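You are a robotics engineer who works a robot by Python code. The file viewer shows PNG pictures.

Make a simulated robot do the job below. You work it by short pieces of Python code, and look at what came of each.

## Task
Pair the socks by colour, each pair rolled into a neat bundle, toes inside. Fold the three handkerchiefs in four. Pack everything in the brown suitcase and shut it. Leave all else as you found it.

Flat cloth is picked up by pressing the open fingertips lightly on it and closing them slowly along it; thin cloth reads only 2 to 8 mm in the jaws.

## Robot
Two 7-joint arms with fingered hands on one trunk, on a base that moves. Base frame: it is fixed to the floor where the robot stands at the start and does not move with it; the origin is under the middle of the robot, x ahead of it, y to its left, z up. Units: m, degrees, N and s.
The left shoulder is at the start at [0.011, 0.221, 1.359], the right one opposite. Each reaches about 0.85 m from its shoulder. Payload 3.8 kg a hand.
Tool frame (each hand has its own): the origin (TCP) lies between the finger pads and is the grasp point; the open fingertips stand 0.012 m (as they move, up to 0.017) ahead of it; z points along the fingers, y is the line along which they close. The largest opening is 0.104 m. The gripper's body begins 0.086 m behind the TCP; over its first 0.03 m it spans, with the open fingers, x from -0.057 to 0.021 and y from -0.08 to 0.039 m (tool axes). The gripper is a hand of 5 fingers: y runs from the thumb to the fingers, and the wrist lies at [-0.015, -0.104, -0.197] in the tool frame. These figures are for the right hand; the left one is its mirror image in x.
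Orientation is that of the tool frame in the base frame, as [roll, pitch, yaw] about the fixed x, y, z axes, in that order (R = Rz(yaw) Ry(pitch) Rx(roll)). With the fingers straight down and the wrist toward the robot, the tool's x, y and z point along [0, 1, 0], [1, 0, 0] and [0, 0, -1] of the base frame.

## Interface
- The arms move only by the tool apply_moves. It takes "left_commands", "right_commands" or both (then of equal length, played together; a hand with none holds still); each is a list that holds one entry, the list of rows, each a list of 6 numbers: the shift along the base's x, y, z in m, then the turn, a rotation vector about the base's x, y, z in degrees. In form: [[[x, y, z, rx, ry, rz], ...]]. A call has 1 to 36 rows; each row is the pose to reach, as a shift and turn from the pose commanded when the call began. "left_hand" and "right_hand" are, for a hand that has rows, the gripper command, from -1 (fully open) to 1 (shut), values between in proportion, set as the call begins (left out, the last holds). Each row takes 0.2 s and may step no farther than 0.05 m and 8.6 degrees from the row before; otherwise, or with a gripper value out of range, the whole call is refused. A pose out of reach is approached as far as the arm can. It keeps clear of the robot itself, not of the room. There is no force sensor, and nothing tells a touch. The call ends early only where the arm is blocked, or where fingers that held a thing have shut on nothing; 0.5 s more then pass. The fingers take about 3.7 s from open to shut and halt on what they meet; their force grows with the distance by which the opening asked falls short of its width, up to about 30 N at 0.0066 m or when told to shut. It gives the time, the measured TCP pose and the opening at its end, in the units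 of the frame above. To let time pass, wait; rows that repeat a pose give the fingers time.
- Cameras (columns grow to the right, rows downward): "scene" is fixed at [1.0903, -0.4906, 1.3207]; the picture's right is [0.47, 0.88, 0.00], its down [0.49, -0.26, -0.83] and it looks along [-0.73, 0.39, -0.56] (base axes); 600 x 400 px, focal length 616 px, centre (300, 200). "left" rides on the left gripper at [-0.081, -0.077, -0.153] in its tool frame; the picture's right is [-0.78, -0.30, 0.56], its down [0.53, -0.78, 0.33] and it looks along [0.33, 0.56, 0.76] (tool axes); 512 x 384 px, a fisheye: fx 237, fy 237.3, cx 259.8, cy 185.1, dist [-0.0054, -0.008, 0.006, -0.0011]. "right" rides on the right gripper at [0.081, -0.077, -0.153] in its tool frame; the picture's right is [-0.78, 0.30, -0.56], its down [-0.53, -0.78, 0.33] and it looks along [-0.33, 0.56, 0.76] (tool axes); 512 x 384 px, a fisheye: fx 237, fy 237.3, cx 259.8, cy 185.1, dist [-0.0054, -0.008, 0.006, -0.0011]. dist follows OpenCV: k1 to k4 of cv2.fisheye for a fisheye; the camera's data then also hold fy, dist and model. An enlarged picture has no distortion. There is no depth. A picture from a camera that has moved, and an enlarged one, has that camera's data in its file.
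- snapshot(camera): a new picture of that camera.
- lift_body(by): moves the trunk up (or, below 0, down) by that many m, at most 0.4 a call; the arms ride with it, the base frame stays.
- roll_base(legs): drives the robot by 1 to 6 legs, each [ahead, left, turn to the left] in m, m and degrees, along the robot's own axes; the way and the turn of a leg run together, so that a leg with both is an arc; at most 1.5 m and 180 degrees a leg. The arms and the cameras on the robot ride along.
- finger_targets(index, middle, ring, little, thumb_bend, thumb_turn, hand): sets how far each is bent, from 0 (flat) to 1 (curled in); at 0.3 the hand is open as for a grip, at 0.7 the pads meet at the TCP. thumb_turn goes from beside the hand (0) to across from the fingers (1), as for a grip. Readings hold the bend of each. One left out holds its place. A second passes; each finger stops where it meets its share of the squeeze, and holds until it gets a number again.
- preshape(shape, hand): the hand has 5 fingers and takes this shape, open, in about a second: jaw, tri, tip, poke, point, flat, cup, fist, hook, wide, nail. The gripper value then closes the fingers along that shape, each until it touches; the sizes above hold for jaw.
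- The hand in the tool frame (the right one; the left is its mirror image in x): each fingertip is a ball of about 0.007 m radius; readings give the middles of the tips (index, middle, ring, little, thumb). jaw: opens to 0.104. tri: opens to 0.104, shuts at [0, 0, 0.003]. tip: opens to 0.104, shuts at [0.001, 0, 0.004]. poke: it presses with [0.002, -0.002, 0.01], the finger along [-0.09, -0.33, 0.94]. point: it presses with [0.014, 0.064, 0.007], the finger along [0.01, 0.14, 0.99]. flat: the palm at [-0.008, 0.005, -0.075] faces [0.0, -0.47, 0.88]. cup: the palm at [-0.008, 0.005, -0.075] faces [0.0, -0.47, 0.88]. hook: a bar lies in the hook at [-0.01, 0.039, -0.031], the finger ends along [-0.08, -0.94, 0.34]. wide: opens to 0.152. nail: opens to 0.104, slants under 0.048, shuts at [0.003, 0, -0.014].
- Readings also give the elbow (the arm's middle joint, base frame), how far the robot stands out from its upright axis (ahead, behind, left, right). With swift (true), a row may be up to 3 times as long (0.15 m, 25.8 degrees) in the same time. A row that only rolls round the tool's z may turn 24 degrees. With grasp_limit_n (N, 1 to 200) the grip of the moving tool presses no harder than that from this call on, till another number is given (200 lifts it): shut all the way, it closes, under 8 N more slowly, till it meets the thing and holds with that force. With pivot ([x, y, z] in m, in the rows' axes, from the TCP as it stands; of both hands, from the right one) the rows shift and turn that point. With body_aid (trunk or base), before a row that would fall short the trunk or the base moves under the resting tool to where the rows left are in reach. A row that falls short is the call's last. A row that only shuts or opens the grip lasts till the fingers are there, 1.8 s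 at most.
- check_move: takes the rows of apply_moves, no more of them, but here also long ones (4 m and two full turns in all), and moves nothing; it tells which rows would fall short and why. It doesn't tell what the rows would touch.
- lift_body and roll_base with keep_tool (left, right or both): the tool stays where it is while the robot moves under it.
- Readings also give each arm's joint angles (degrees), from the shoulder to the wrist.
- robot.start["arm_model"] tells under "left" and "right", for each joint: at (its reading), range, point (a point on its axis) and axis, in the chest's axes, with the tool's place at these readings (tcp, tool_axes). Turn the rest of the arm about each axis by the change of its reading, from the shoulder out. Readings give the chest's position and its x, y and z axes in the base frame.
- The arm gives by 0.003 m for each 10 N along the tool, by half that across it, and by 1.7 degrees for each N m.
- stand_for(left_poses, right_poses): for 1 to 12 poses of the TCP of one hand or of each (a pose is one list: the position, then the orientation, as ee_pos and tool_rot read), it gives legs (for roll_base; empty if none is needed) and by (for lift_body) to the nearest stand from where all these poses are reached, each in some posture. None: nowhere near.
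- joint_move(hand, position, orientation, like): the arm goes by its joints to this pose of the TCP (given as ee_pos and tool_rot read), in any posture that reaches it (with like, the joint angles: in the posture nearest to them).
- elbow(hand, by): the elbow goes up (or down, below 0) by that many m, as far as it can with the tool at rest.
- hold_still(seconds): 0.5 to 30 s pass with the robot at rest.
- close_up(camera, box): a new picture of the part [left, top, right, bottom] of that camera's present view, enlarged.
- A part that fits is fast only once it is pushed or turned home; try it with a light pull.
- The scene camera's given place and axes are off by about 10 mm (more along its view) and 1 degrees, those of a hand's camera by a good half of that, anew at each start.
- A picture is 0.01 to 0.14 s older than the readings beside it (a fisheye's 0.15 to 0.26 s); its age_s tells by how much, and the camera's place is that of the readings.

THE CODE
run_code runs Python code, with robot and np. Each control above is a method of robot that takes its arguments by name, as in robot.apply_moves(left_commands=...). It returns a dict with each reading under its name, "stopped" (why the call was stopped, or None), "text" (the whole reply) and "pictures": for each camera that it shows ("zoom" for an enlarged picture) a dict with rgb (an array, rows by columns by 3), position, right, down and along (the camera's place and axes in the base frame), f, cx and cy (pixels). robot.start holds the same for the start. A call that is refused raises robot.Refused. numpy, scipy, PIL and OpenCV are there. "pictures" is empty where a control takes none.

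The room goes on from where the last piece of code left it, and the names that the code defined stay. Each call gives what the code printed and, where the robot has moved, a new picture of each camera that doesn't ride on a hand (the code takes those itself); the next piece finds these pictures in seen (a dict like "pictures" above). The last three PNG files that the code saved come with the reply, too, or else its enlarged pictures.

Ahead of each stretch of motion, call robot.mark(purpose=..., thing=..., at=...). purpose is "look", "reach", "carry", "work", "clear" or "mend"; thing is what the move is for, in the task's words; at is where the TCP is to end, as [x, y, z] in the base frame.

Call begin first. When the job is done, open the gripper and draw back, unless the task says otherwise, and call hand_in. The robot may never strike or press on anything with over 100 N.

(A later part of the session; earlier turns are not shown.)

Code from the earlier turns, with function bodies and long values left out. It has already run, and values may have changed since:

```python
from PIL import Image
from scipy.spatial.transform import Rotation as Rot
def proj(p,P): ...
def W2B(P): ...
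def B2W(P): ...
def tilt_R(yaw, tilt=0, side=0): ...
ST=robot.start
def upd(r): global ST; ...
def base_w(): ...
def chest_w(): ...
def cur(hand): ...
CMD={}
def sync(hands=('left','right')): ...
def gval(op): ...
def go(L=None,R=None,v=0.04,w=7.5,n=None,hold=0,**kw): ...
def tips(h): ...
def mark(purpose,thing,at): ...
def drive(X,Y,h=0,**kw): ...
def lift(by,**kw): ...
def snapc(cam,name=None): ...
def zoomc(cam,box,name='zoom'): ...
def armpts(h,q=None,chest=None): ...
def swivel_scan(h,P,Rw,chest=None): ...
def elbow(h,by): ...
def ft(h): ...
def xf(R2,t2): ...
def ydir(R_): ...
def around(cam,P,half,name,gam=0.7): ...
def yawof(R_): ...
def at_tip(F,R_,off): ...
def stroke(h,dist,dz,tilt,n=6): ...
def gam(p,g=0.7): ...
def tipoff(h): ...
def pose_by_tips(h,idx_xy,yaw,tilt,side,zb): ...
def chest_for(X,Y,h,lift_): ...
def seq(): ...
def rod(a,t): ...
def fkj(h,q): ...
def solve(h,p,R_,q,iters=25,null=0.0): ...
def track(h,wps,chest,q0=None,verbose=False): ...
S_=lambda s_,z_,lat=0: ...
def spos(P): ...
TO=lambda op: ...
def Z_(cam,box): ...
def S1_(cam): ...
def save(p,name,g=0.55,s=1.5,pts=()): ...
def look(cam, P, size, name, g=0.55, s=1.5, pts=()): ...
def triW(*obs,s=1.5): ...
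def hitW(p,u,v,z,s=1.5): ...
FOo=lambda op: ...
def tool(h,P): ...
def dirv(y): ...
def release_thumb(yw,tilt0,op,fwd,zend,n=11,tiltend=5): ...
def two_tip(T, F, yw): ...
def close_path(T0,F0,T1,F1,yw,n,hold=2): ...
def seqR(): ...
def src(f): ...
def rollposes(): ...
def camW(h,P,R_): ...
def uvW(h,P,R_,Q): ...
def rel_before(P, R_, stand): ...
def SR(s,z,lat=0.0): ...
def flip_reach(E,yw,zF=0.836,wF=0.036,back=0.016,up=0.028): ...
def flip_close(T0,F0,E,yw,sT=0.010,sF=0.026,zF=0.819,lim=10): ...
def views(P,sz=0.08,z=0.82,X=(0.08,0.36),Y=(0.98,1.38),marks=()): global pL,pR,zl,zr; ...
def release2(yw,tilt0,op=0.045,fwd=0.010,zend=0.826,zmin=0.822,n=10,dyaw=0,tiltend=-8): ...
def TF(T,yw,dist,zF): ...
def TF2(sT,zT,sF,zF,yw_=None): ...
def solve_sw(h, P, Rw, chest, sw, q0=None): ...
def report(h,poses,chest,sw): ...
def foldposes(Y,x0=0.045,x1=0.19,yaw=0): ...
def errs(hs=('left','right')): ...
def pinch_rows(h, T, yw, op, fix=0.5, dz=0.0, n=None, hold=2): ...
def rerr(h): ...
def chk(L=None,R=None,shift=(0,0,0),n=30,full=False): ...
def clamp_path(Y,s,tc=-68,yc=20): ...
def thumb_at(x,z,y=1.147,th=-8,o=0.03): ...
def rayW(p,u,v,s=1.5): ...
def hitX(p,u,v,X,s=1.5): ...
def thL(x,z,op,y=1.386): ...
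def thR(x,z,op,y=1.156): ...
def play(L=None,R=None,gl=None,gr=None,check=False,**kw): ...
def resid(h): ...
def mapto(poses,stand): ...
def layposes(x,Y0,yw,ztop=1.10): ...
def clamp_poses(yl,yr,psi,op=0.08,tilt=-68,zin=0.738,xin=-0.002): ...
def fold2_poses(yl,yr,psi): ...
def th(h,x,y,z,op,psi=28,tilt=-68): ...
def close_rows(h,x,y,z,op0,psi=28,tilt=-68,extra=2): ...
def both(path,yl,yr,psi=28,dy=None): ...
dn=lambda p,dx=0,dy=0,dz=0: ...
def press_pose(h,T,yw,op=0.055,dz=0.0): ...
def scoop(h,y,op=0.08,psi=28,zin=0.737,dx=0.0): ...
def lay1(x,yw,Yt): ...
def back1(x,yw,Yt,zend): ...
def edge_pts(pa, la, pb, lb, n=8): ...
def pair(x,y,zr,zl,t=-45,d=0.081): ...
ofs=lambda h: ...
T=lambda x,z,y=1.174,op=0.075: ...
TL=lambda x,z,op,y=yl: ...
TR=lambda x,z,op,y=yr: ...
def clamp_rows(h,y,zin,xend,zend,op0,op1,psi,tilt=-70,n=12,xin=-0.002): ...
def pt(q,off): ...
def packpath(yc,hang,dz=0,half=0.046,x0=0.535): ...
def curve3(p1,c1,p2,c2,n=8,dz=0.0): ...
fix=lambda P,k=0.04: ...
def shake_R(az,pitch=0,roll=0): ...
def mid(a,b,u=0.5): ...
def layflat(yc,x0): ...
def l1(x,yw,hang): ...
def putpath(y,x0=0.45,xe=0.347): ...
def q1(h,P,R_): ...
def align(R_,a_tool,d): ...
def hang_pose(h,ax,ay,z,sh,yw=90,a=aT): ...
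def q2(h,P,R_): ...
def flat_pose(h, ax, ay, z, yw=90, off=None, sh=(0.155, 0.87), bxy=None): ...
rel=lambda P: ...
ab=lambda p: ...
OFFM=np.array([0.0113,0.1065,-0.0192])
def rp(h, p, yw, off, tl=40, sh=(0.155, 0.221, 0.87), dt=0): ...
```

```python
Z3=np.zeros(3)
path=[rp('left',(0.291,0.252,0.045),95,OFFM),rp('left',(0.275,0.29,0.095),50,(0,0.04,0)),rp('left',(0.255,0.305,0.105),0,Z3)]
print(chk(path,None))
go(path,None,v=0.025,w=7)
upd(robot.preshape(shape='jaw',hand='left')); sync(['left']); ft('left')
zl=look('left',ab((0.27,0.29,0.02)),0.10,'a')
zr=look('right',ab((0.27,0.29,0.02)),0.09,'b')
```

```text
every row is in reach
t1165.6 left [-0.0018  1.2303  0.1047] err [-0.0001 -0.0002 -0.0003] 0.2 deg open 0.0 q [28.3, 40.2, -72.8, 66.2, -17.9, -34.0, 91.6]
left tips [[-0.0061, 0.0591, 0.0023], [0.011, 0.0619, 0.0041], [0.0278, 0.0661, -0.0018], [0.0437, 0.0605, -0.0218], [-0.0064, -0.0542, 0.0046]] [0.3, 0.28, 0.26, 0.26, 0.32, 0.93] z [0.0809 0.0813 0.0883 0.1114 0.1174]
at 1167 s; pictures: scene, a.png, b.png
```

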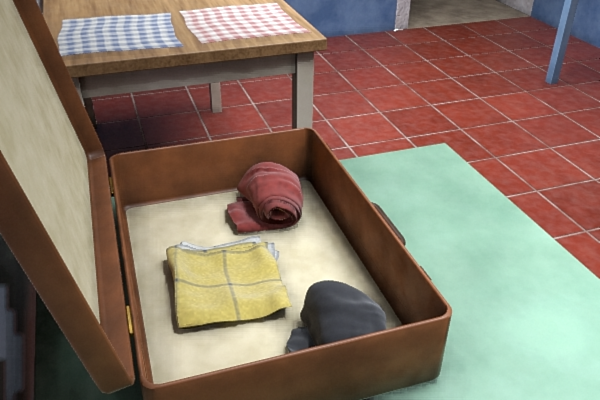

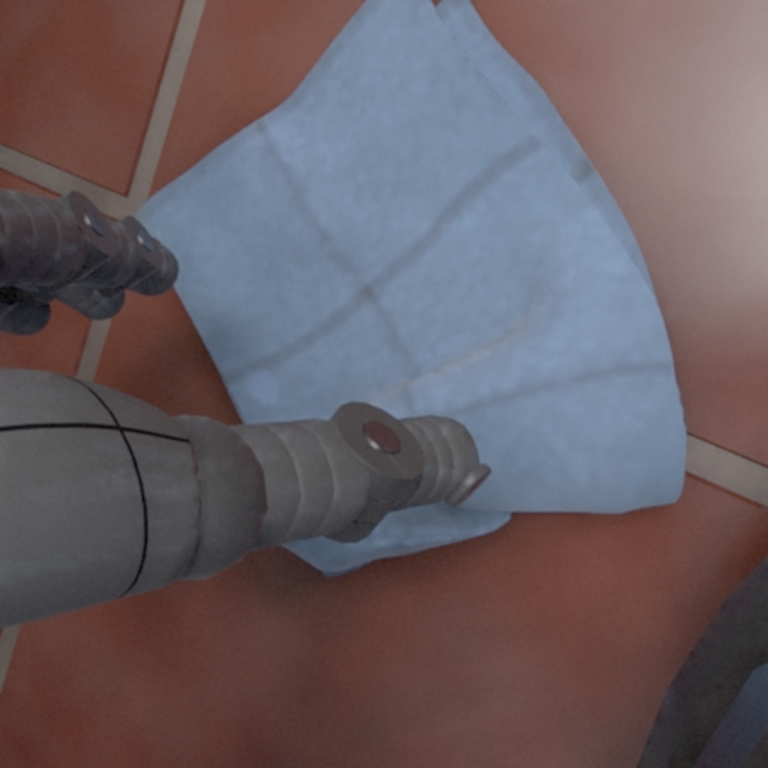

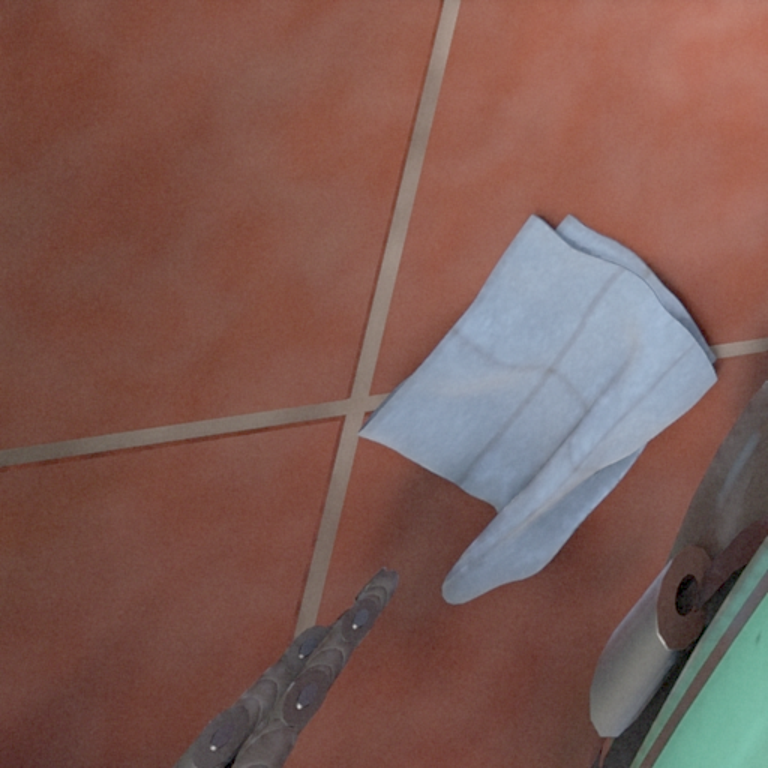

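```python
for nm,a,b in (('roll',(330,572),(540,570)),('near',(680,497),(716,378)),('cross',(368,292),(551,371)),('mid long',(228,382),(460,485)),('edge cross',(262,124),(452,332)),('tuck',(505,515),(643,447)),('line',(668,368),(700,345))):
    P,e=triW((zl,*a),(zr,*b)); print(nm,e,rel(P))
for z in (0.03,0.04,0.05,0.06):
    print(z,rel(hitW(zr,452,600,z)),rel(hitW(zr,497,515,z-0.02)),rel(hitW(zr,540,570,z-0.01)))
ft('left'); print([rel(t) for t in tips('left')])
for (ax,ay) in ((0.235,0.30),(0.245,0.30),(0.245,0.285),(0.255,0.29)):
    lo,hi=0.0,0.064
    for i in range(7):
        z=(lo+hi)/2
        m,t=q2('left',*rp('left',(ax,ay,z),0,Z3))
        if not m: lo=z
        else: hi=z
    print(ax,ay,hi,q2('left',*rp('left',(ax,ay,hi-0.003),0,Z3))[1][:120])
```

```text
roll [0.0009 0.0009] [0.2311 0.3203 0.0436]
near [0.0005 0.0005] [0.2065 0.2386 0.0123]
cross [0.0001 0.0001] [0.2968 0.282  0.0085]
mid long [0.0004 0.0004] [0.2964 0.3334 0.0207]
edge cross [0.0013 0.0013] [0.3614 0.2828 0.0132]
tuck [0.0008 0.0008] [0.2215 0.276  0.0227]
line [0.0023 0.0023] [0.2339 0.2228 0.0185]
0.03 [0.258  0.3663 0.03  ] [0.2641 0.3511 0.01  ] [0.2234 0.3511 0.02  ]
0.04 [0.2609 0.3527 0.04  ] [0.2668 0.3386 0.02  ] [0.227  0.3382 0.03  ]
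0.05 [0.2637 0.3394 0.05  ] [0.2694 0.326  0.03  ] [0.2305 0.3255 0.04  ]
0.06 [0.2667 0.3259 0.06  ] [0.272  0.3136 0.04  ] [0.2341 0.3126 0.05  ]
left tips [[-0.0061, 0.0591, 0.0023], [0.011, 0.0619, 0.0041], [0.0278, 0.0661, -0.0018], [0.0437, 0.0605, -0.0218], [-0.0064, -0.0542, 0.0046]] [0.3, 0.28, 0.26, 0.26, 0.32, 0.93] z [0.0809 0.0813 0.0883 0.1114 0.1174]
[array([0.3095, 0.3036, 0.0809]), array([0.3112, 0.3209, 0.0813]), array([0.3169, 0.3368, 0.0883]), array([0.3184, 0.3489, 0.1114]), array([0.2026, 0.2949, 0.1174])]
0.235 0.3 0.028 left hand would fall short: row 1 (row 1: the arm is stretched; short by 0.007 m and 0.0 degrees; no clear posture reach
0.245 0.3 0.028999999999999998 left hand would fall short: row 1 (row 1: the arm is stretched; short by 0.006 m and 0.0 degrees; no clear posture reach
0.245 0.285 0.028 left hand would fall short: row 1 (row 1: the arm is stretched; short by 0.005 m and 0.0 degrees; no clear posture reach
0.255 0.29 0.028999999999999998 left hand would fall short: row 1 (row 1: the arm is stretched; short by 0.006 m and 0.0 degrees; no clear posture reach
at 1169 s; pictures: scene
```

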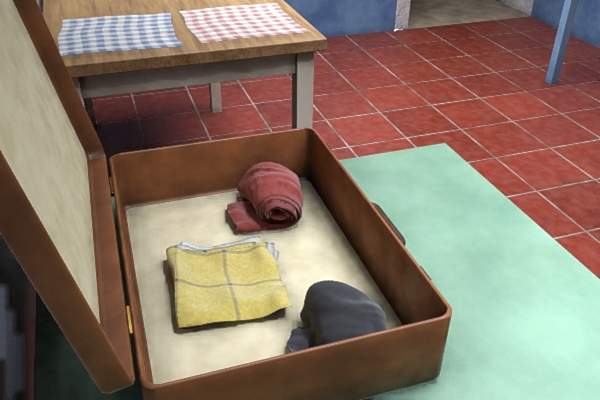

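```python
path=[rp('left',(0.250,0.315,0.065),0,Z3),rp('left',(0.249,0.315,0.036),0,Z3)]
print(chk(path,None))
go(path,None,v=0.008,gl=gval(0.07),grasp_limit_n=10); ft('left'); print([rel(t) for t in tips('left')])
zl=look('left',ab((0.25,0.31,0.03)),0.07,'a')
zr=look('right',ab((0.25,0.31,0.03)),0.07,'b'); Image.open('b.png').rotate(180).save('b.png')
```

```text
every row is in reach
t1173.5 left [-0.0005  1.2417  0.0361] err [ 0.0003 -0.0005  0.0001] 0.2 deg open 0.0705 q [32.8, 17.2, -67.5, 21.8, -43.5, -14.1, 110.5]
left tips [[-0.0054, 0.042, 0.0041], [0.0114, 0.0421, 0.0037], [0.0271, 0.0422, -0.0001], [0.0427, 0.0434, -0.0137], [0.0002, -0.0426, 0.0027]] [0.43, 0.43, 0.43, 0.44, 0.43, 0.99] z [0.0162 0.0195 0.0257 0.0405 0.049 ]
[array([0.2871, 0.3134, 0.0162]), array([0.2871, 0.3299, 0.0195]), array([0.2884, 0.3447, 0.0257]), array([0.2943, 0.358 , 0.0405]), array([0.2089, 0.3121, 0.049 ])]
at 1173 s; pictures: scene, a.png, b.png
```

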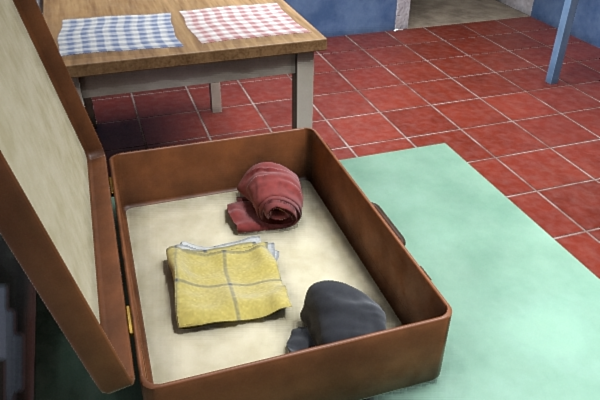

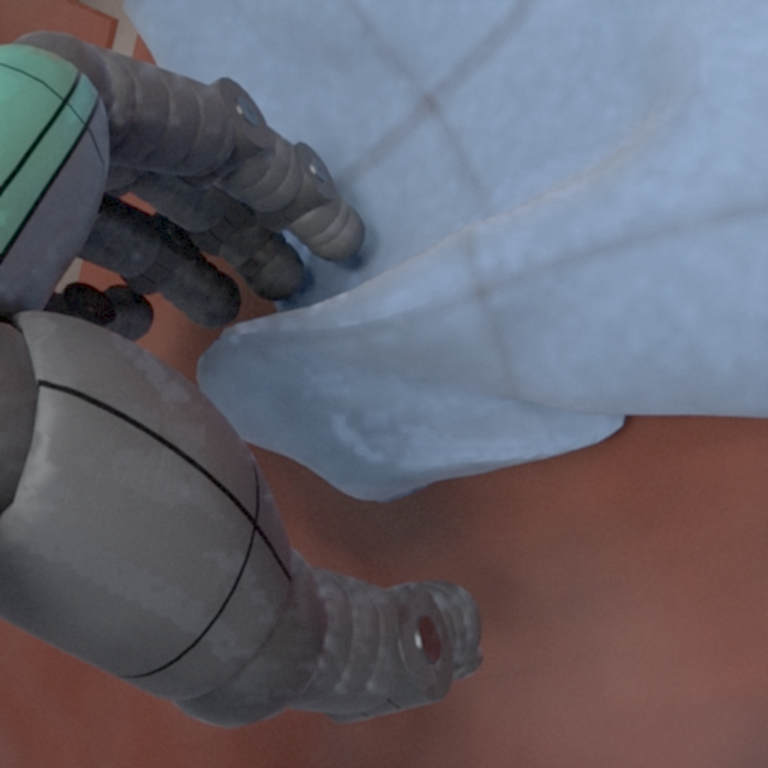

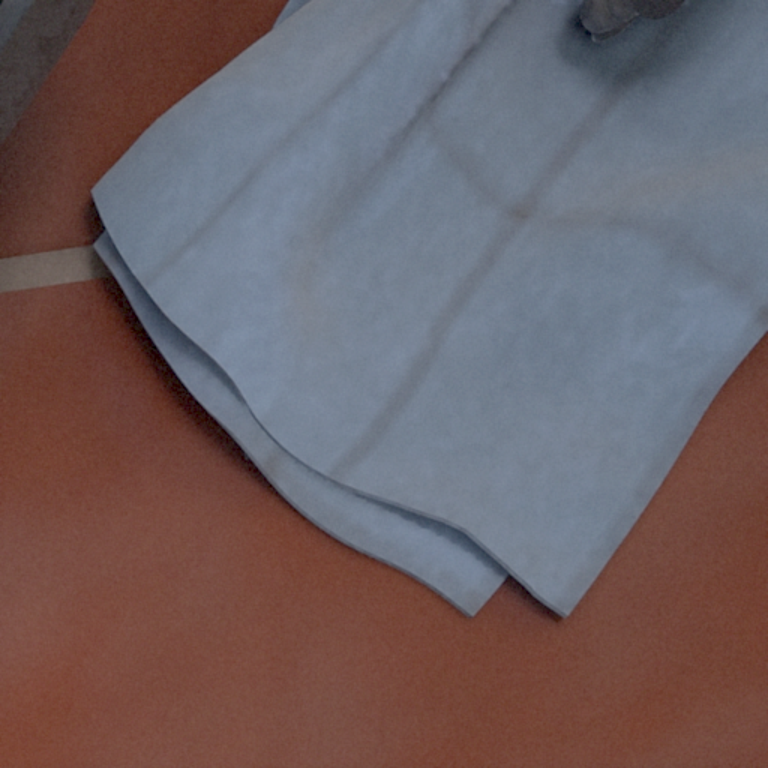

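```python
Pg=rp('left',(0.247,0.313,0.0338),0,Z3)
print(chk([Pg],None))
r=go([Pg],None,n=3,hold=10,gl=1,grasp_limit_n=10); ft('left'); print([rel(t) for t in tips('left')])
zl=look('left',ab((0.25,0.31,0.03)),0.07,'a')
zr=look('right',ab((0.26,0.29,0.03)),0.10,'b'); Image.open('b.png').rotate(180).save('b.png')
```

```text
every row is in reach
t1176.5 left [-0.0032  1.2408  0.0341] err [ 0.0004 -0.0008  0.0003] 0.2 deg open 0.0 q [33.5, 14.9, -67.7, 17.7, -49.5, -13.0, 116.6]
left tips [[-0.0067, 0.0023, 0.0044], [0.0108, 0.0026, 0.0048], [0.0266, 0.0003, 0.0008], [0.0438, 0.0441, -0.0125], [0.0003, -0.012, 0.004]] [0.7, 0.71, 0.72, 0.44, 0.68, 1.0] z [0.0281 0.0307 0.0379 0.0372 0.0349]
[array([0.2484, 0.3069, 0.0281]), array([0.2483, 0.3242, 0.0307]), array([0.2475, 0.3389, 0.0379]), array([0.2929, 0.3571, 0.0372]), array([0.2352, 0.3126, 0.0349])]
at 1177 s; pictures: scene, a.png, b.png
```

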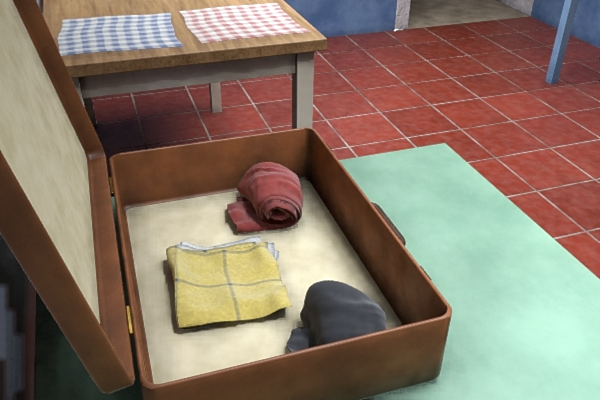

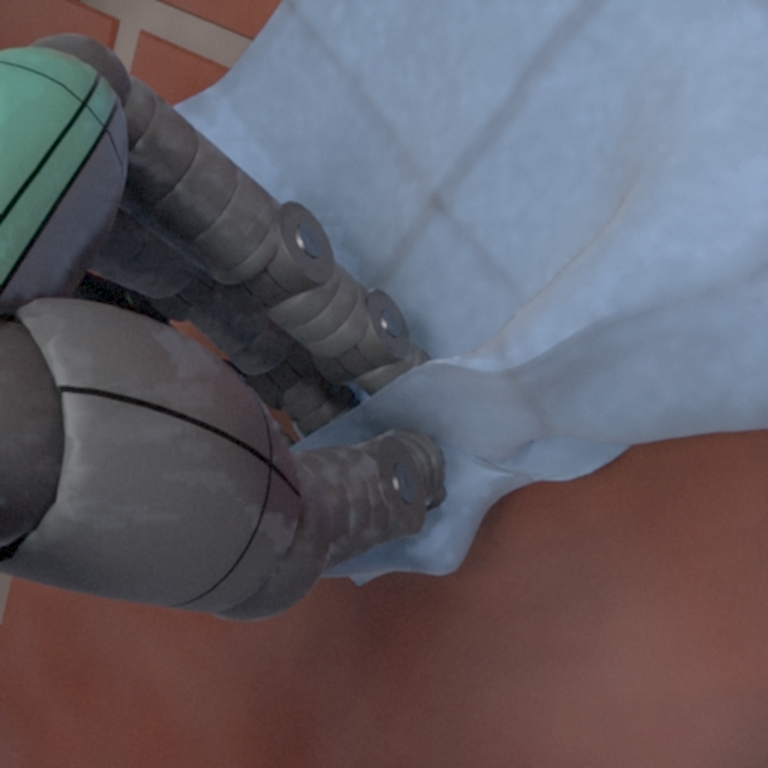

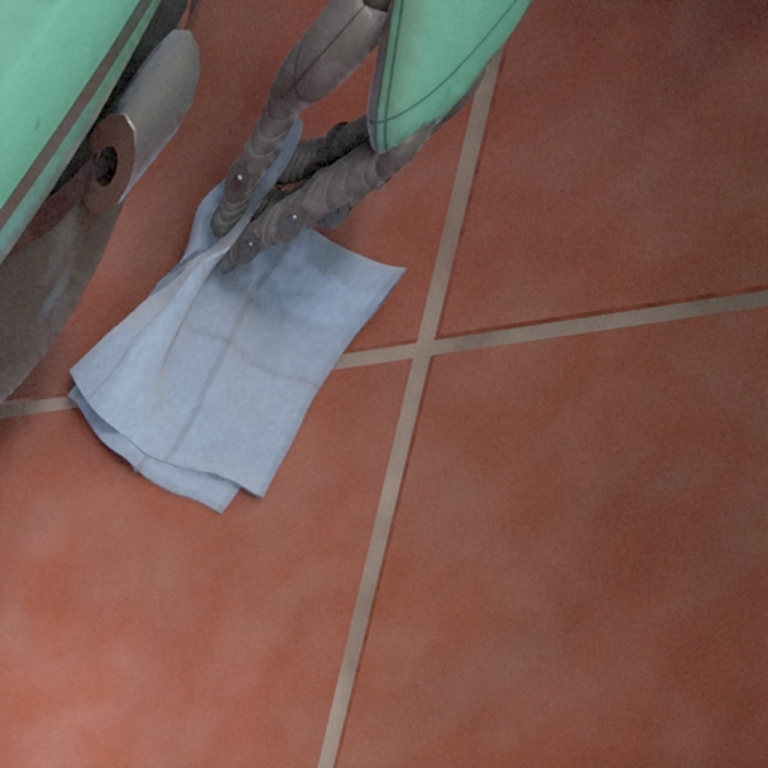

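```python
path=[rp('left',(0.252,0.314,0.06),0,Z3),rp('left',(0.285,0.315,0.11),0,Z3),rp('left',(0.31,0.31,0.16),0,Z3)]
print(chk(path,None))
r=go(path,None,v=0.014)
print(B2W(ST['left_elbow']))
zl=look('left',cur('left')[0]-np.array([0,0,0.05]),0.13,'a')
zr=look('right',cur('left')[0]-np.array([0,0,0.08]),0.13,'b'); Image.open('b.png').rotate(180).save('b.png')
```

```text
every row is in reach
t1179.5 left [0.0468 1.2024 0.1604] err [ 0.0005 -0.0007  0.0004] 0.1 deg open 0.0 q [22.4, 47.2, -59.6, 82.4, -15.9, -39.9, 81.1]
[-0.0321  1.389   0.6522]
at 1180 s; pictures: scene, a.png, b.png
```

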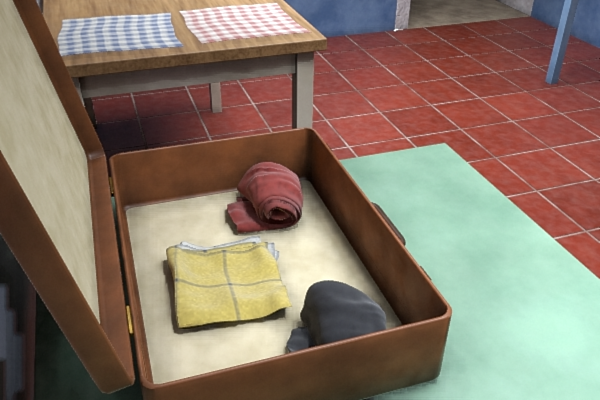

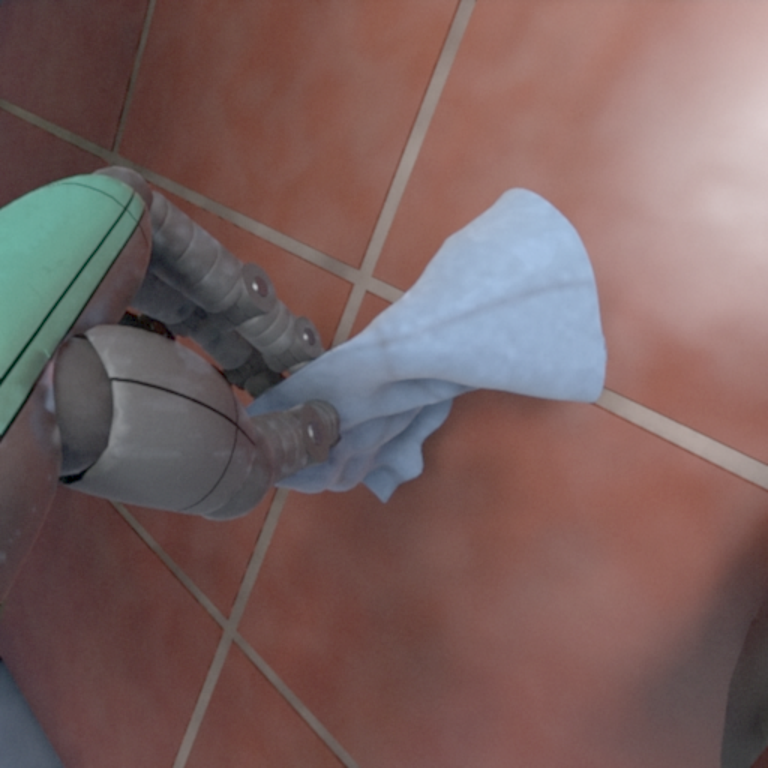

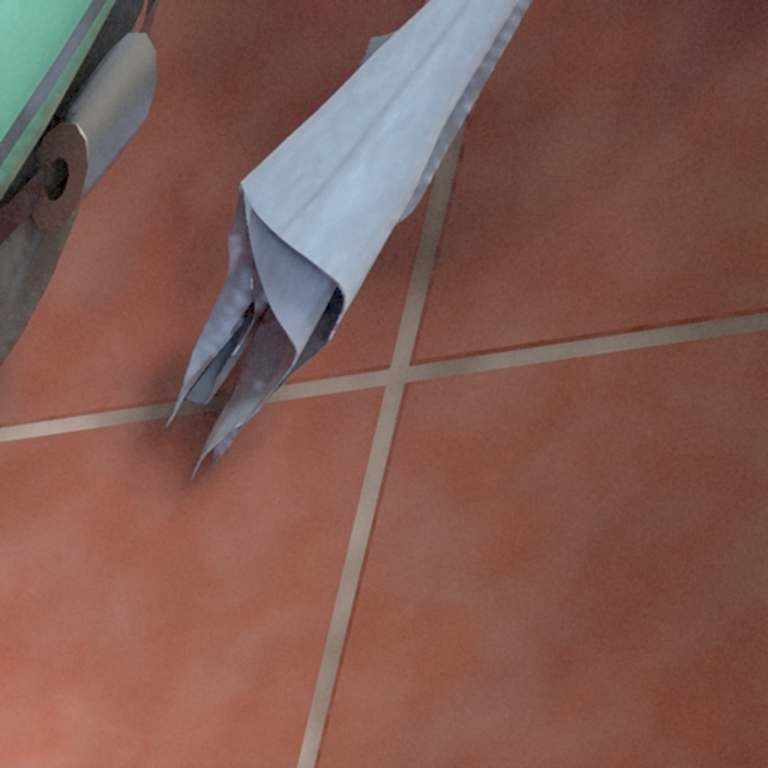

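```python
mark('mend','blue handkerchief',(-0.05,1.2,1.1))
drive(-0.55,1.13,0)
bx,by_,bh=base_w(); Rb=Rot.from_euler('z',bh,degrees=True).as_matrix(); B0=np.array([bx,by_,0])
lift(0.30)
print(ST['stands out'],B2W(ST['left_elbow']),B2W(ST['right_elbow']))
zr=look('right',cur('left')[0]-np.array([0,0,0.08]),0.14,'b'); Image.open('b.png').rotate(180).save('b.png')
zl=look('left',cur('left')[0]-np.array([0,0,0.05]),0.13,'a')
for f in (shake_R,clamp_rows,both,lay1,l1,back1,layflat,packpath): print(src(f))
```

```text
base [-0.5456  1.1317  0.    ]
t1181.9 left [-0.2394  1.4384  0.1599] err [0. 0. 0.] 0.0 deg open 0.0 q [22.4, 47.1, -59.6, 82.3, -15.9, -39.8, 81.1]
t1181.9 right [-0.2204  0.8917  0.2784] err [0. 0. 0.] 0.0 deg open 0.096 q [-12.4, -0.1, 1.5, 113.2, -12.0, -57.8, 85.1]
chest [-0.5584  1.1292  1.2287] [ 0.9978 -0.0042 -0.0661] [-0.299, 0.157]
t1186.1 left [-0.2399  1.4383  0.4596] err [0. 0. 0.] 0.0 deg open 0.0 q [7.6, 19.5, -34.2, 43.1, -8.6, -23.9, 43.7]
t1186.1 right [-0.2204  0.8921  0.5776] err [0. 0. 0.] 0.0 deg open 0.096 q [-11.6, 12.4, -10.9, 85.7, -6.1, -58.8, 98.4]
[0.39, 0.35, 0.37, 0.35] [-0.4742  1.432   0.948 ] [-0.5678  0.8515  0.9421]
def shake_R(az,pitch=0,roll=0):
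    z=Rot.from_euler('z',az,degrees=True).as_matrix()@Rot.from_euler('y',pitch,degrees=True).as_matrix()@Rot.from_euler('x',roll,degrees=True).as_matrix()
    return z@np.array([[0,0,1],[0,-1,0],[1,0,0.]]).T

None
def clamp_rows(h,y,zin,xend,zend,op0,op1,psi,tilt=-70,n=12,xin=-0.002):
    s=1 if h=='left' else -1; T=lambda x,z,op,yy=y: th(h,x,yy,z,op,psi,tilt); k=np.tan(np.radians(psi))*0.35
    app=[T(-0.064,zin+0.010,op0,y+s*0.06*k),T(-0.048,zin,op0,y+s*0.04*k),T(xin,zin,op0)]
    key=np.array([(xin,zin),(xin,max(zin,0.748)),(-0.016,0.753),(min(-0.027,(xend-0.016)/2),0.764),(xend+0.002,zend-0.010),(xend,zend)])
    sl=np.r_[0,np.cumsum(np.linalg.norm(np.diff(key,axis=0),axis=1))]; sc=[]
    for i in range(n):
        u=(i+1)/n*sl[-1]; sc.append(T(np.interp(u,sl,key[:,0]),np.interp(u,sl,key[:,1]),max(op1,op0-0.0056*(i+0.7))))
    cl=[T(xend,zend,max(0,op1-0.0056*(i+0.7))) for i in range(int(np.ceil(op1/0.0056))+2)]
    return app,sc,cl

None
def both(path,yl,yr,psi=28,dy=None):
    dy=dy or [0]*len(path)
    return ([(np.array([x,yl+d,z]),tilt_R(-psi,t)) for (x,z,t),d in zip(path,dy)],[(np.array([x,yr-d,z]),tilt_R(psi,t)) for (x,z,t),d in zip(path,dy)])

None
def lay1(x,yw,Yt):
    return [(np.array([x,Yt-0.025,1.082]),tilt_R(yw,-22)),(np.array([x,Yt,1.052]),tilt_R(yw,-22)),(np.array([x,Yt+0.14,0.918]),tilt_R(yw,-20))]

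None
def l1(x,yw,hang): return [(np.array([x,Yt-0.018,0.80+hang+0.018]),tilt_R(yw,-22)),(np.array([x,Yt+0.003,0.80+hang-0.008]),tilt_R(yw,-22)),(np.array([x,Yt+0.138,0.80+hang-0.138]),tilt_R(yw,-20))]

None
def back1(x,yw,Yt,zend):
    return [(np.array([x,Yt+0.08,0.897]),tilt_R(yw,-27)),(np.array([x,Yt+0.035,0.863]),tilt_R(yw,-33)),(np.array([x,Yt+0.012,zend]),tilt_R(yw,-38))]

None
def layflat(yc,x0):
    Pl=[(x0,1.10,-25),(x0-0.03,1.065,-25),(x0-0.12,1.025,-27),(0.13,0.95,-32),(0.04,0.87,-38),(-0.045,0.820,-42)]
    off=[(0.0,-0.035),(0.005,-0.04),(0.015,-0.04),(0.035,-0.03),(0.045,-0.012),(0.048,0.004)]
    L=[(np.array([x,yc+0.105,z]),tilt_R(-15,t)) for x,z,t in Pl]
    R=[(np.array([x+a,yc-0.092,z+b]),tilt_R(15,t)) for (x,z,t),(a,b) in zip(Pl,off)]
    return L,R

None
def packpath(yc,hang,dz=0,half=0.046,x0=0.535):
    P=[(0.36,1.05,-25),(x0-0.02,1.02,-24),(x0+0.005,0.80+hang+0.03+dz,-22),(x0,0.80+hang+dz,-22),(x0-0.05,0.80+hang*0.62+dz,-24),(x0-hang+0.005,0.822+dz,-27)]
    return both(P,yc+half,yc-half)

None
at 1187 s; pictures: scene, b.png, a.png
```

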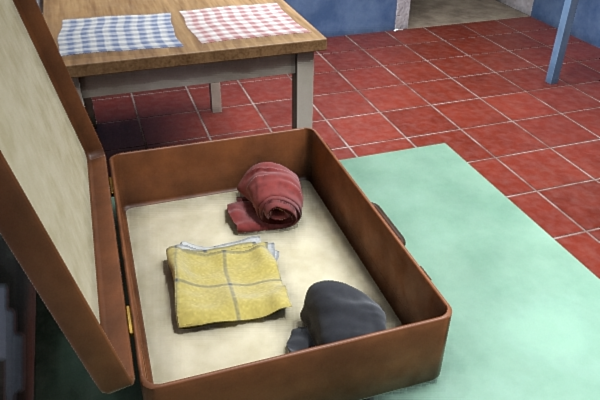

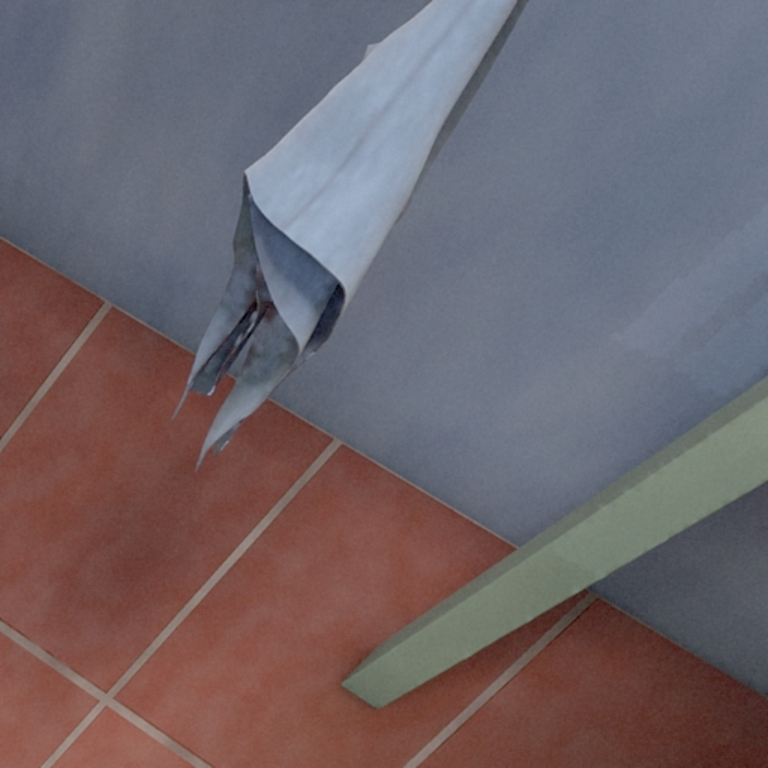

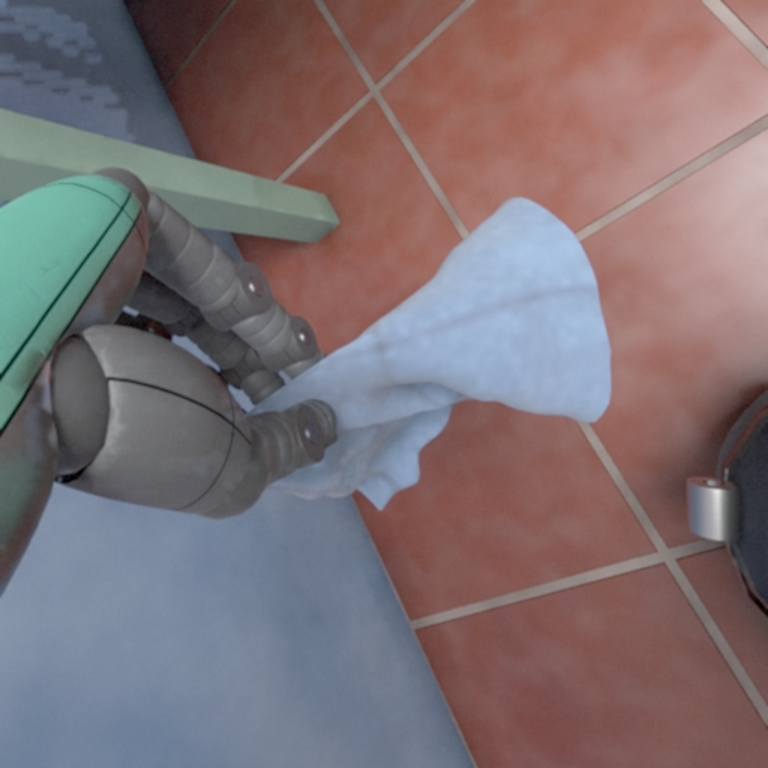

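```python
upd(robot.preshape(shape='jaw',hand='right')); sync(['right'])
PL=[(ab((0.34,0.28,0.66)),tilt_R(0,8)),(ab((0.40,0.24,0.85)),tilt_R(-5,-14)),(ab((0.47,0.20,1.00)),tilt_R(-10,-24)),(ab((0.56,0.14,1.06)),tilt_R(-15,-25))]
PR=[(ab((0.35,-0.25,0.70)),tilt_R(-45,4)),(ab((0.41,-0.25,0.83)),tilt_R(-10,-18)),(ab((0.47,-0.22,0.91)),tilt_R(15,-34)),(ab((0.52,-0.14,0.94)),tilt_R(30,-50))]
print(chk(PL,PR))
print(track('left',[CMD['left']]+PL,chest_w(),verbose=True)); print(track('right',[CMD['right']]+PR,chest_w(),verbose=True))
```

```text
every row is in reach
[-0.24   1.438  0.46 ] [  8.  20. -35.  43.  -8. -24.  44.] 0.0 [-0.47  1.43  0.95]
[-0.206  1.412  0.66 ] [-10.  49. -28. 103.  14. -43.  44.] 0.0 [-0.54  1.56  1.02]
[-0.146  1.372  0.85 ] [-18.  60. -14. 131.   4. -46.  56.] 0.0 [-0.55  1.6   1.08]
[-0.076  1.332  1.   ] [  7.  61. -17. 136.  20. -56.  48.] 0.0 [-0.48  1.6   1.08]
[0.014 1.272 1.06 ] [ 39.  44. -32. 119.  28. -64.  34.] 0.0 [-0.37  1.54  1.06]
(np.float64(0.0), np.float64(7.5), np.float64(0.95))
[-0.22   0.892  0.578] [-12.  13. -11.  86.  -6. -59.  99.] 0.0 [-0.57  0.85  0.94]
[-0.196  0.882  0.7  ] [-11.  25. -22. 109. -16. -76.  78.] 0.0 [-0.56  0.79  0.96]
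[-0.136  0.882  0.83 ] [-15.  47. -20. 127. -15. -56.  65.] 0.0 [-0.56  0.7   1.02]
[-0.076  0.912  0.91 ] [-10.  59. -18. 125. -11. -26.  63.] 0.0 [-0.53  0.66  1.07]
[-0.026  0.992  0.94 ] [  4.  46. -26. 112. -17.  -4.  58.] 0.0 [-0.49  0.71  1.01]
(np.float64(0.0), np.float64(15.9), np.float64(0.94))
at 1188 s; pictures: scene
```

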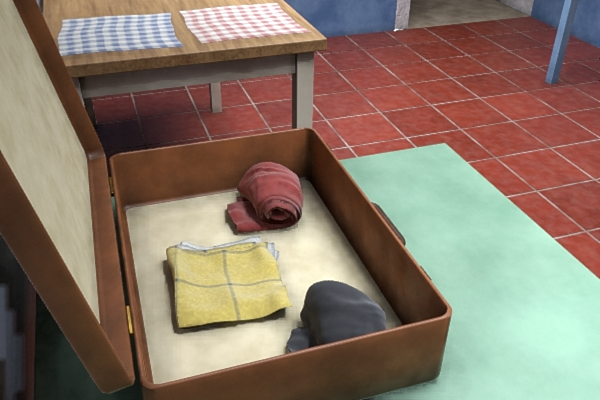

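```python
r=go(PL,PR,v=0.03,w=6)
print(ST['stands out'],B2W(ST['left_elbow']),B2W(ST['right_elbow']))
z1=look('right',cur('left')[0]-np.array([0,0,0.08]),0.12,'c')
drive(-0.37,1.06,0)
bx,by_,bh=base_w(); Rb=Rot.from_euler('z',bh,degrees=True).as_matrix(); B0=np.array([bx,by_,0])
zr=look('right',cur('left')[0]-np.array([0,0,0.08]),0.12,'b')
zl=look('left',cur('left')[0]-np.array([0,0,0.06]),0.12,'a')
```

```text
t1194.2 left [0.0155 1.2726 1.0605] err [0.0011 0.0009 0.0005] 0.2 deg open 0.0 q [36.7, 40.8, -28.5, 119.0, 27.8, -65.5, 30.6]
t1194.2 right [-0.0252  0.9916  0.9396] err [ 0.0003 -0.0001 -0.0004] 0.4 deg open 0.0992 q [4.5, 46.3, -25.8, 112.7, -15.2, -4.6, 56.1]
[0.62, 0.35, 0.48, 0.5] [-0.3701  1.5302  1.046 ] [-0.4909  0.7054  1.015 ]
base [-0.3696  1.0567 -0.3   ]
t1196.8 left [0.1902 1.1981 1.0614] err [0. 0. 0.] 0.0 deg open 0.0 q [36.7, 40.9, -28.5, 119.1, 27.7, -65.5, 30.6]
t1196.8 right [0.1494 0.9165 0.9405] err [0. 0. 0.] 0.0 deg open 0.0992 q [4.6, 46.3, -25.8, 112.6, -15.1, -4.5, 56.2]
at 1197 s; pictures: scene, c.png, b.png, a.png
```

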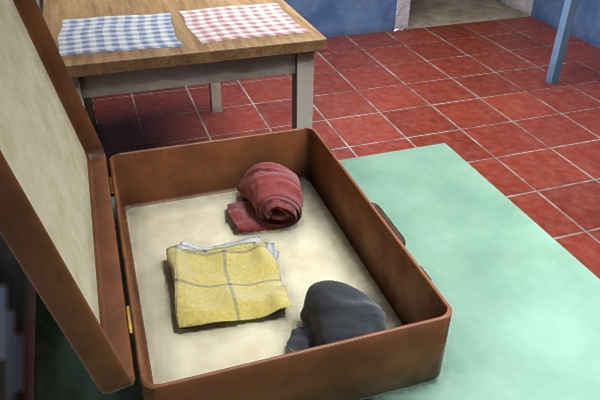

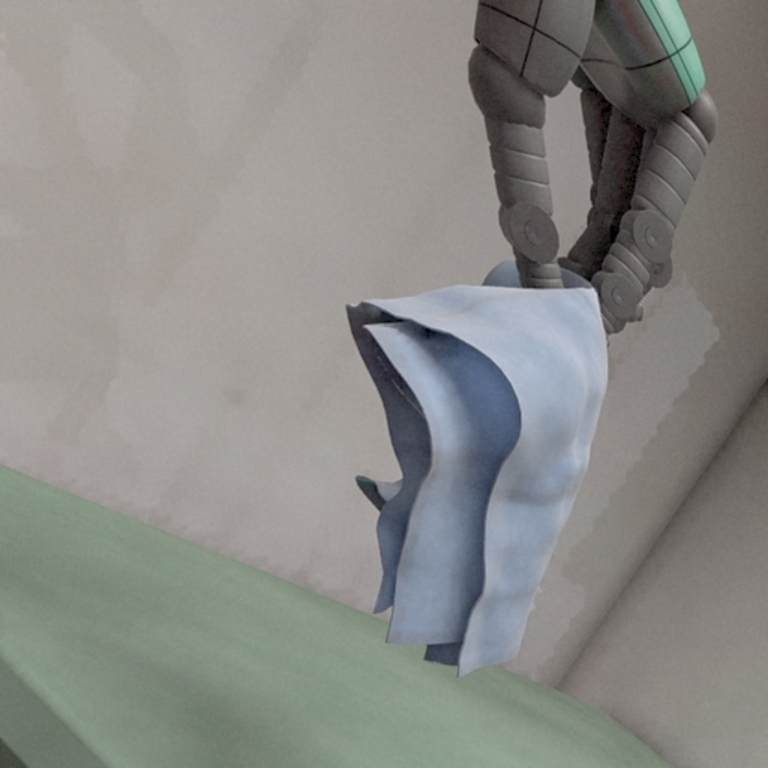

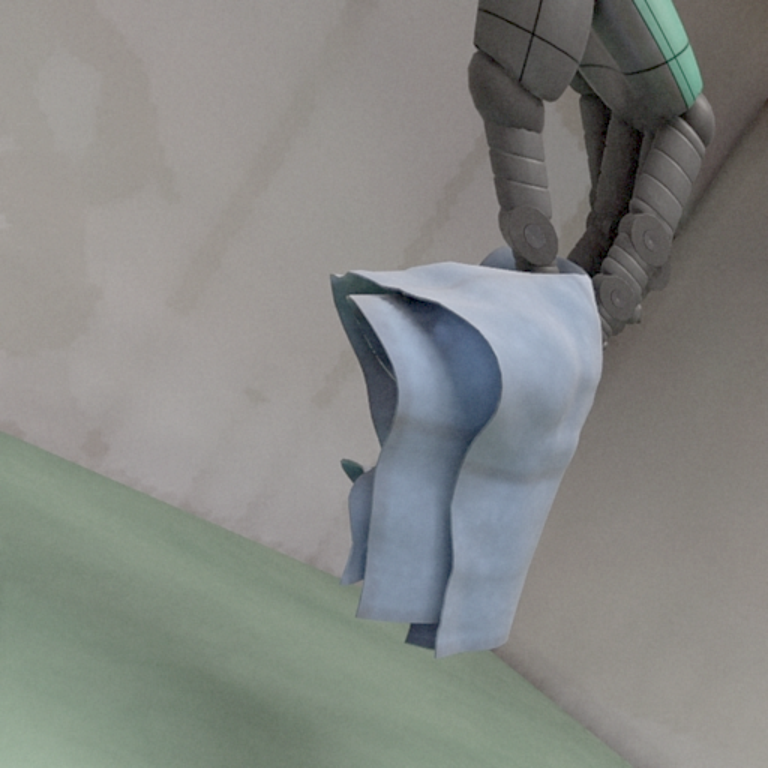

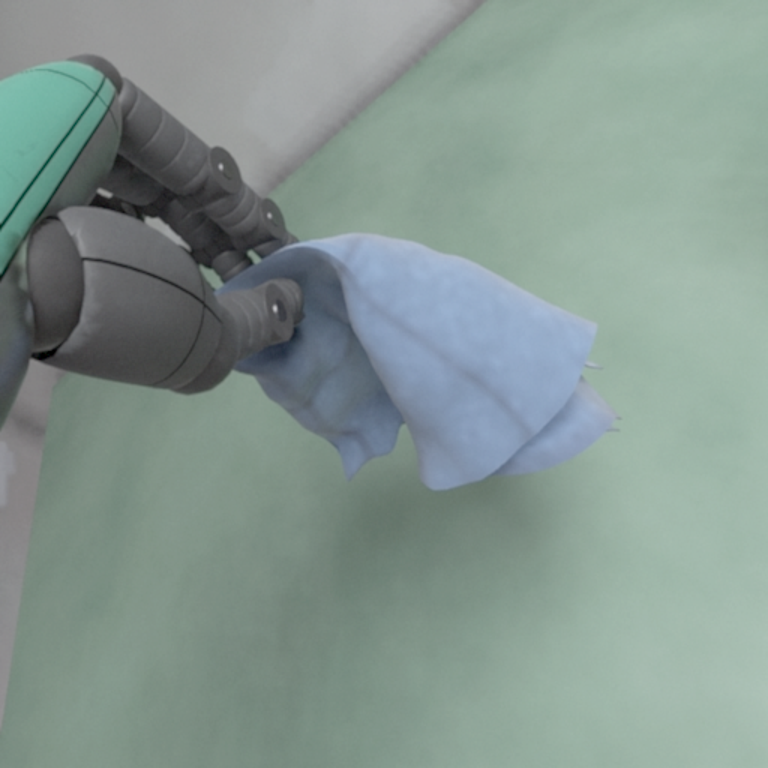

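```python
Cc=cur('left')[0]+np.array([-0.02,-0.04,-0.13])
zr=look('right',Cc,0.075,'b'); zl=look('left',Cc,0.09,'a')
print(B2W(zr['position']),B2W(zl['position']))
```

```text
[-0.0357  0.9049  0.9829] [0.0449 1.157  1.1626]
at 1199 s; pictures: b.png, a.png
```

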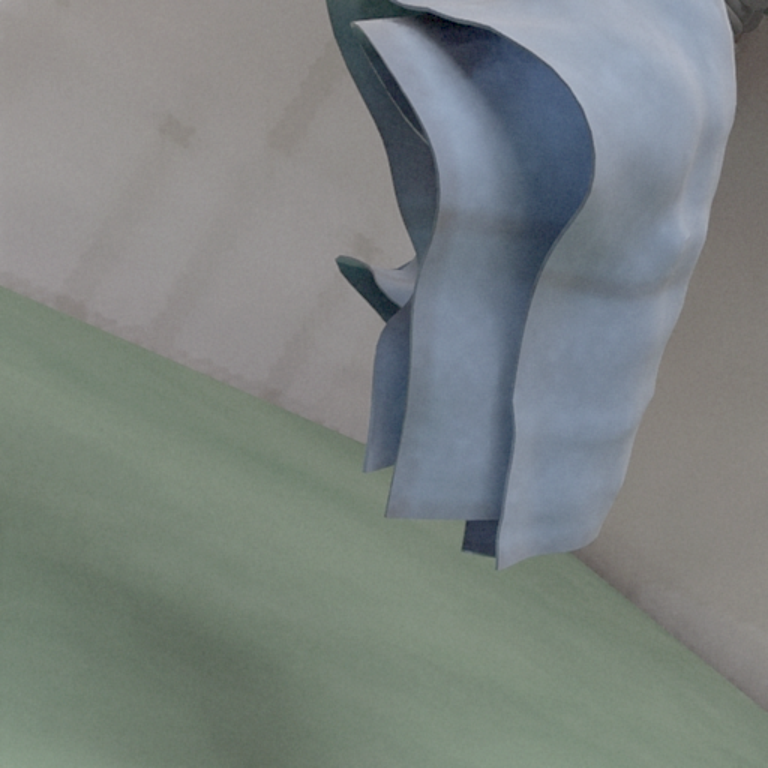

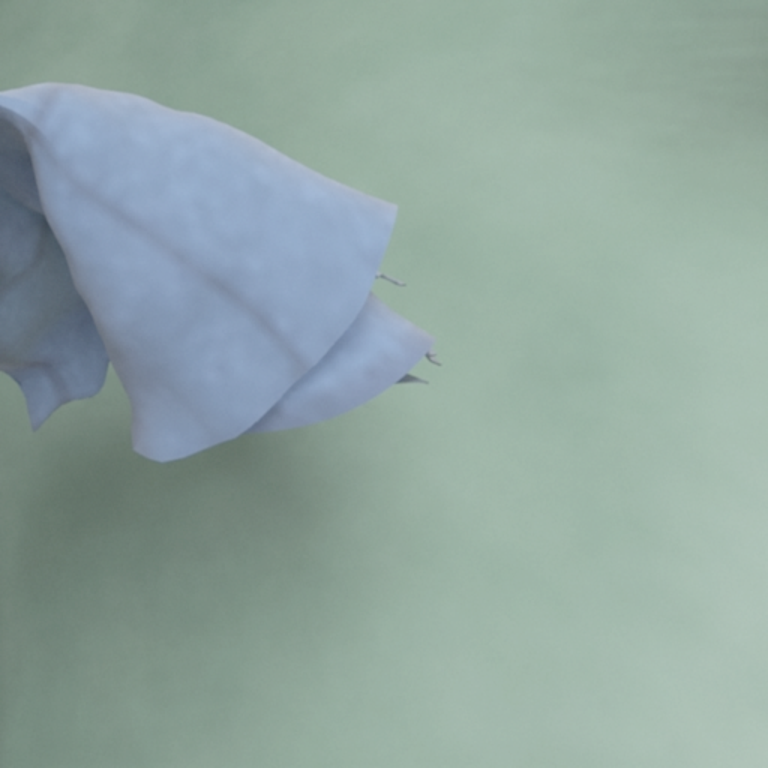

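```python
Lp={'a':(404,285),'b':(440,365),'c':(428,382),'bulge':(397,207),'b2':(433,338),'apex':(150,460),'small':(35,430)}
Rp={'1':(497,569),'2':(386,516),'3':(462,550),'4':(364,472),'bul':(592,170),'sm':(337,258),'apex2':(352,22)}
for k,b in Rp.items():
    res=sorted([(float(triW((zl,*a),(zr,*b))[1][0]),n,triW((zl,*a),(zr,*b))[0]) for n,a in Lp.items()],key=lambda x:x[0])[:2]
    print(k,res)
print(cur('left')[0])
```

```text
1 [(0.0013, 'a', array([0.1752, 1.1316, 0.9127])), (0.0085, 'b2', array([0.1667, 1.1323, 0.9111]))]
2 [(0.0013, 'b', array([0.1532, 1.1407, 0.913 ])), (0.0021, 'b2', array([0.1556, 1.1388, 0.9144]))]
3 [(0.0022, 'a', array([0.1709, 1.1337, 0.9145])), (0.005, 'b2', array([0.1629, 1.1346, 0.9126]))]
4 [(0.0008, 'b', array([0.1479, 1.1423, 0.9208])), (0.0012, 'c', array([0.1489, 1.1466, 0.9192]))]
bul [(0.0013, 'bulge', array([0.1417, 1.1298, 1.002 ])), (0.0088, 'a', array([0.1373, 1.1353, 0.999 ]))]
sm [(0.0016, 'small', array([0.1883, 1.2451, 0.9473])), (0.0021, 'c', array([0.1293, 1.1499, 0.9583]))]
apex2 [(0.0008, 'small', array([0.1531, 1.2239, 0.9996])), (0.002, 'c', array([0.1131, 1.1514, 0.9968]))]
[0.1902 1.1981 1.0614]
at 1199 s; pictures: none, as the robot has not moved
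```

```python
def rayW(p,u,v,s=1.5):
    o=B2W(p['position']); P=hitW(p,u,v,0.5,s); d=P-o; d/=np.linalg.norm(d)
    if d@(B2W(np.array(p['position'])+np.array(p['along']))-o)<0: d=-d
    return o,d
c1=np.array([0.1752,1.1316,0.9127]); c2=np.array([0.1532,1.1407,0.913])
o,d=rayW(zr,597,541)
for t in (0.34,0.37,0.40,0.42):
    P=o+t*d; print(t,P.round(3),np.linalg.norm(P-c1).round(3),np.linalg.norm(P-c2).round(3),np.linalg.norm(P-cur('left')[0]).round(3),proj(zl,W2B(P))*1.5)
o,d=rayW(zr,513,420)
for t in (0.29,0.30,0.31,0.32):
    P=o+t*d; print(t,P.round(3),proj(zl,W2B(P))*1.5)
o,d=rayW(zr,408,380)
for t in (0.28,0.29,0.30,0.31):
    P=o+t*d; print(t,P.round(3),proj(zl,W2B(P))*1.5)
```

```text
0.34 [0.205 1.139 0.928] 0.034 0.053 0.147 [296.7834 206.0172]
0.37 [0.226 1.16  0.923] 0.059 0.076 0.148 [215.8421 209.9805]
0.4 [0.247 1.18  0.918] 0.087 0.102 0.155 [147.6573 213.3193]
0.42 [0.261 1.194 0.915] 0.106 0.12 0.163 [107.8728 215.2673]
0.29 [0.152 1.123 0.949] [454.1067 261.0934]
0.3 [0.159 1.131 0.948] [410.2555 263.077 ]
0.31 [0.165 1.138 0.947] [369.4397 264.9234]
0.32 [0.172 1.146 0.946] [331.3548 266.6462]
0.28 [0.132 1.126 0.946] [522.8228 339.1942]
0.29 [0.138 1.134 0.945] [473.1361 341.2031]
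0.3 [0.144 1.142 0.943] [427.0247 343.0674]
0.31 [0.15  1.15  0.942] [384.116  344.8023]
at 1199 s; pictures: none, as the robot has not moved
```

```python
def thp(T,R_,op): return (np.array(T,float)-R_@np.array([0,-(op/2+0.0075),0.003]),R_)
G=np.array([0.156,1.139,0.936])
Rr=shake_R(52,5,-10)
print(Rr.round(2))
pre=thp(G-0.03*dirv(55),Rr,0.045)
path=[(np.array([0.13,0.98,0.94]),mid(CMD['right'][1],Rr,0.6) if False else Rot.from_rotvec(0.6*Rot.from_matrix(Rr@CMD['right'][1].T).as_rotvec()).as_matrix()@CMD['right'][1]),(pre[0]-0.03*dirv(55),Rr),pre]
print(pre[0],chk(None,path+[thp((0.183,1.152,0.936),Rr,0.045)]))
print(track('right',[CMD['right']]+path,chest_w(),verbose=True))
```

```text
[[-0.08  0.79  0.61]
 [ 0.17 -0.59  0.79]
 [ 0.98  0.17 -0.09]]
[0.1605 1.0942 0.9415] every row is in reach
[0.149 0.917 0.94 ] [  5.  46. -26. 113. -15.  -5.  56.] 0.0 [-0.32  0.63  1.02]
[0.13 0.98 0.94] [ -7.  20. -18. 111.  -5.  -2.  68.] 0.0 [-0.37  0.74  0.95]
[0.143 1.07  0.941] [ -8.  -7. -18. 102.  -3.  -1.  72.] 0.0 [-0.37  0.88  0.94]
[0.161 1.094 0.941] [ -4. -12. -18.  97.  -5.  -0.  70.] 0.0 [-0.36  0.9   0.94]
(np.float64(0.0), np.float64(11.1), np.float64(0.93))
at 1199 s; pictures: scene
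```

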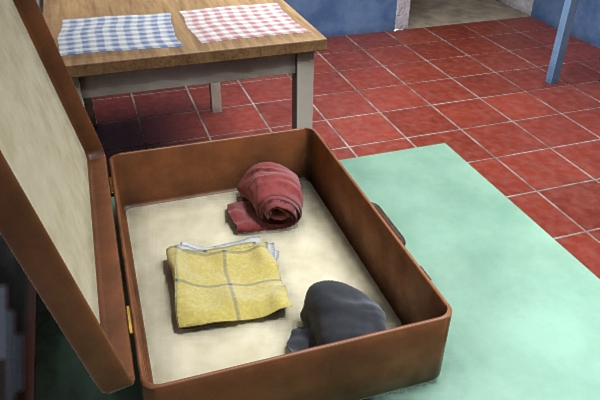

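```python
r=go(None,path,v=0.022,w=6,gr=gval(0.045),grasp_limit_n=12)
print(tips('right'))
zr=look('right',G,0.06,'b'); zl=look('left',G,0.06,'a')
```

```text
t1204.3 right [0.1612 1.0932 0.9399] err [ 0.0007 -0.001  -0.0016] 0.2 deg open 0.0452 q [3.3, 4.8, -32.0, 96.8, -79.9, -16.4, 162.1]
[[0.1858 1.0806 0.9503]
 [0.1885 1.0767 0.9338]
 [0.1866 1.0703 0.9172]
 [0.1835 1.0574 0.9058]
 [0.139  1.1146 0.9336]]
at 1204 s; pictures: scene, b.png, a.png
```

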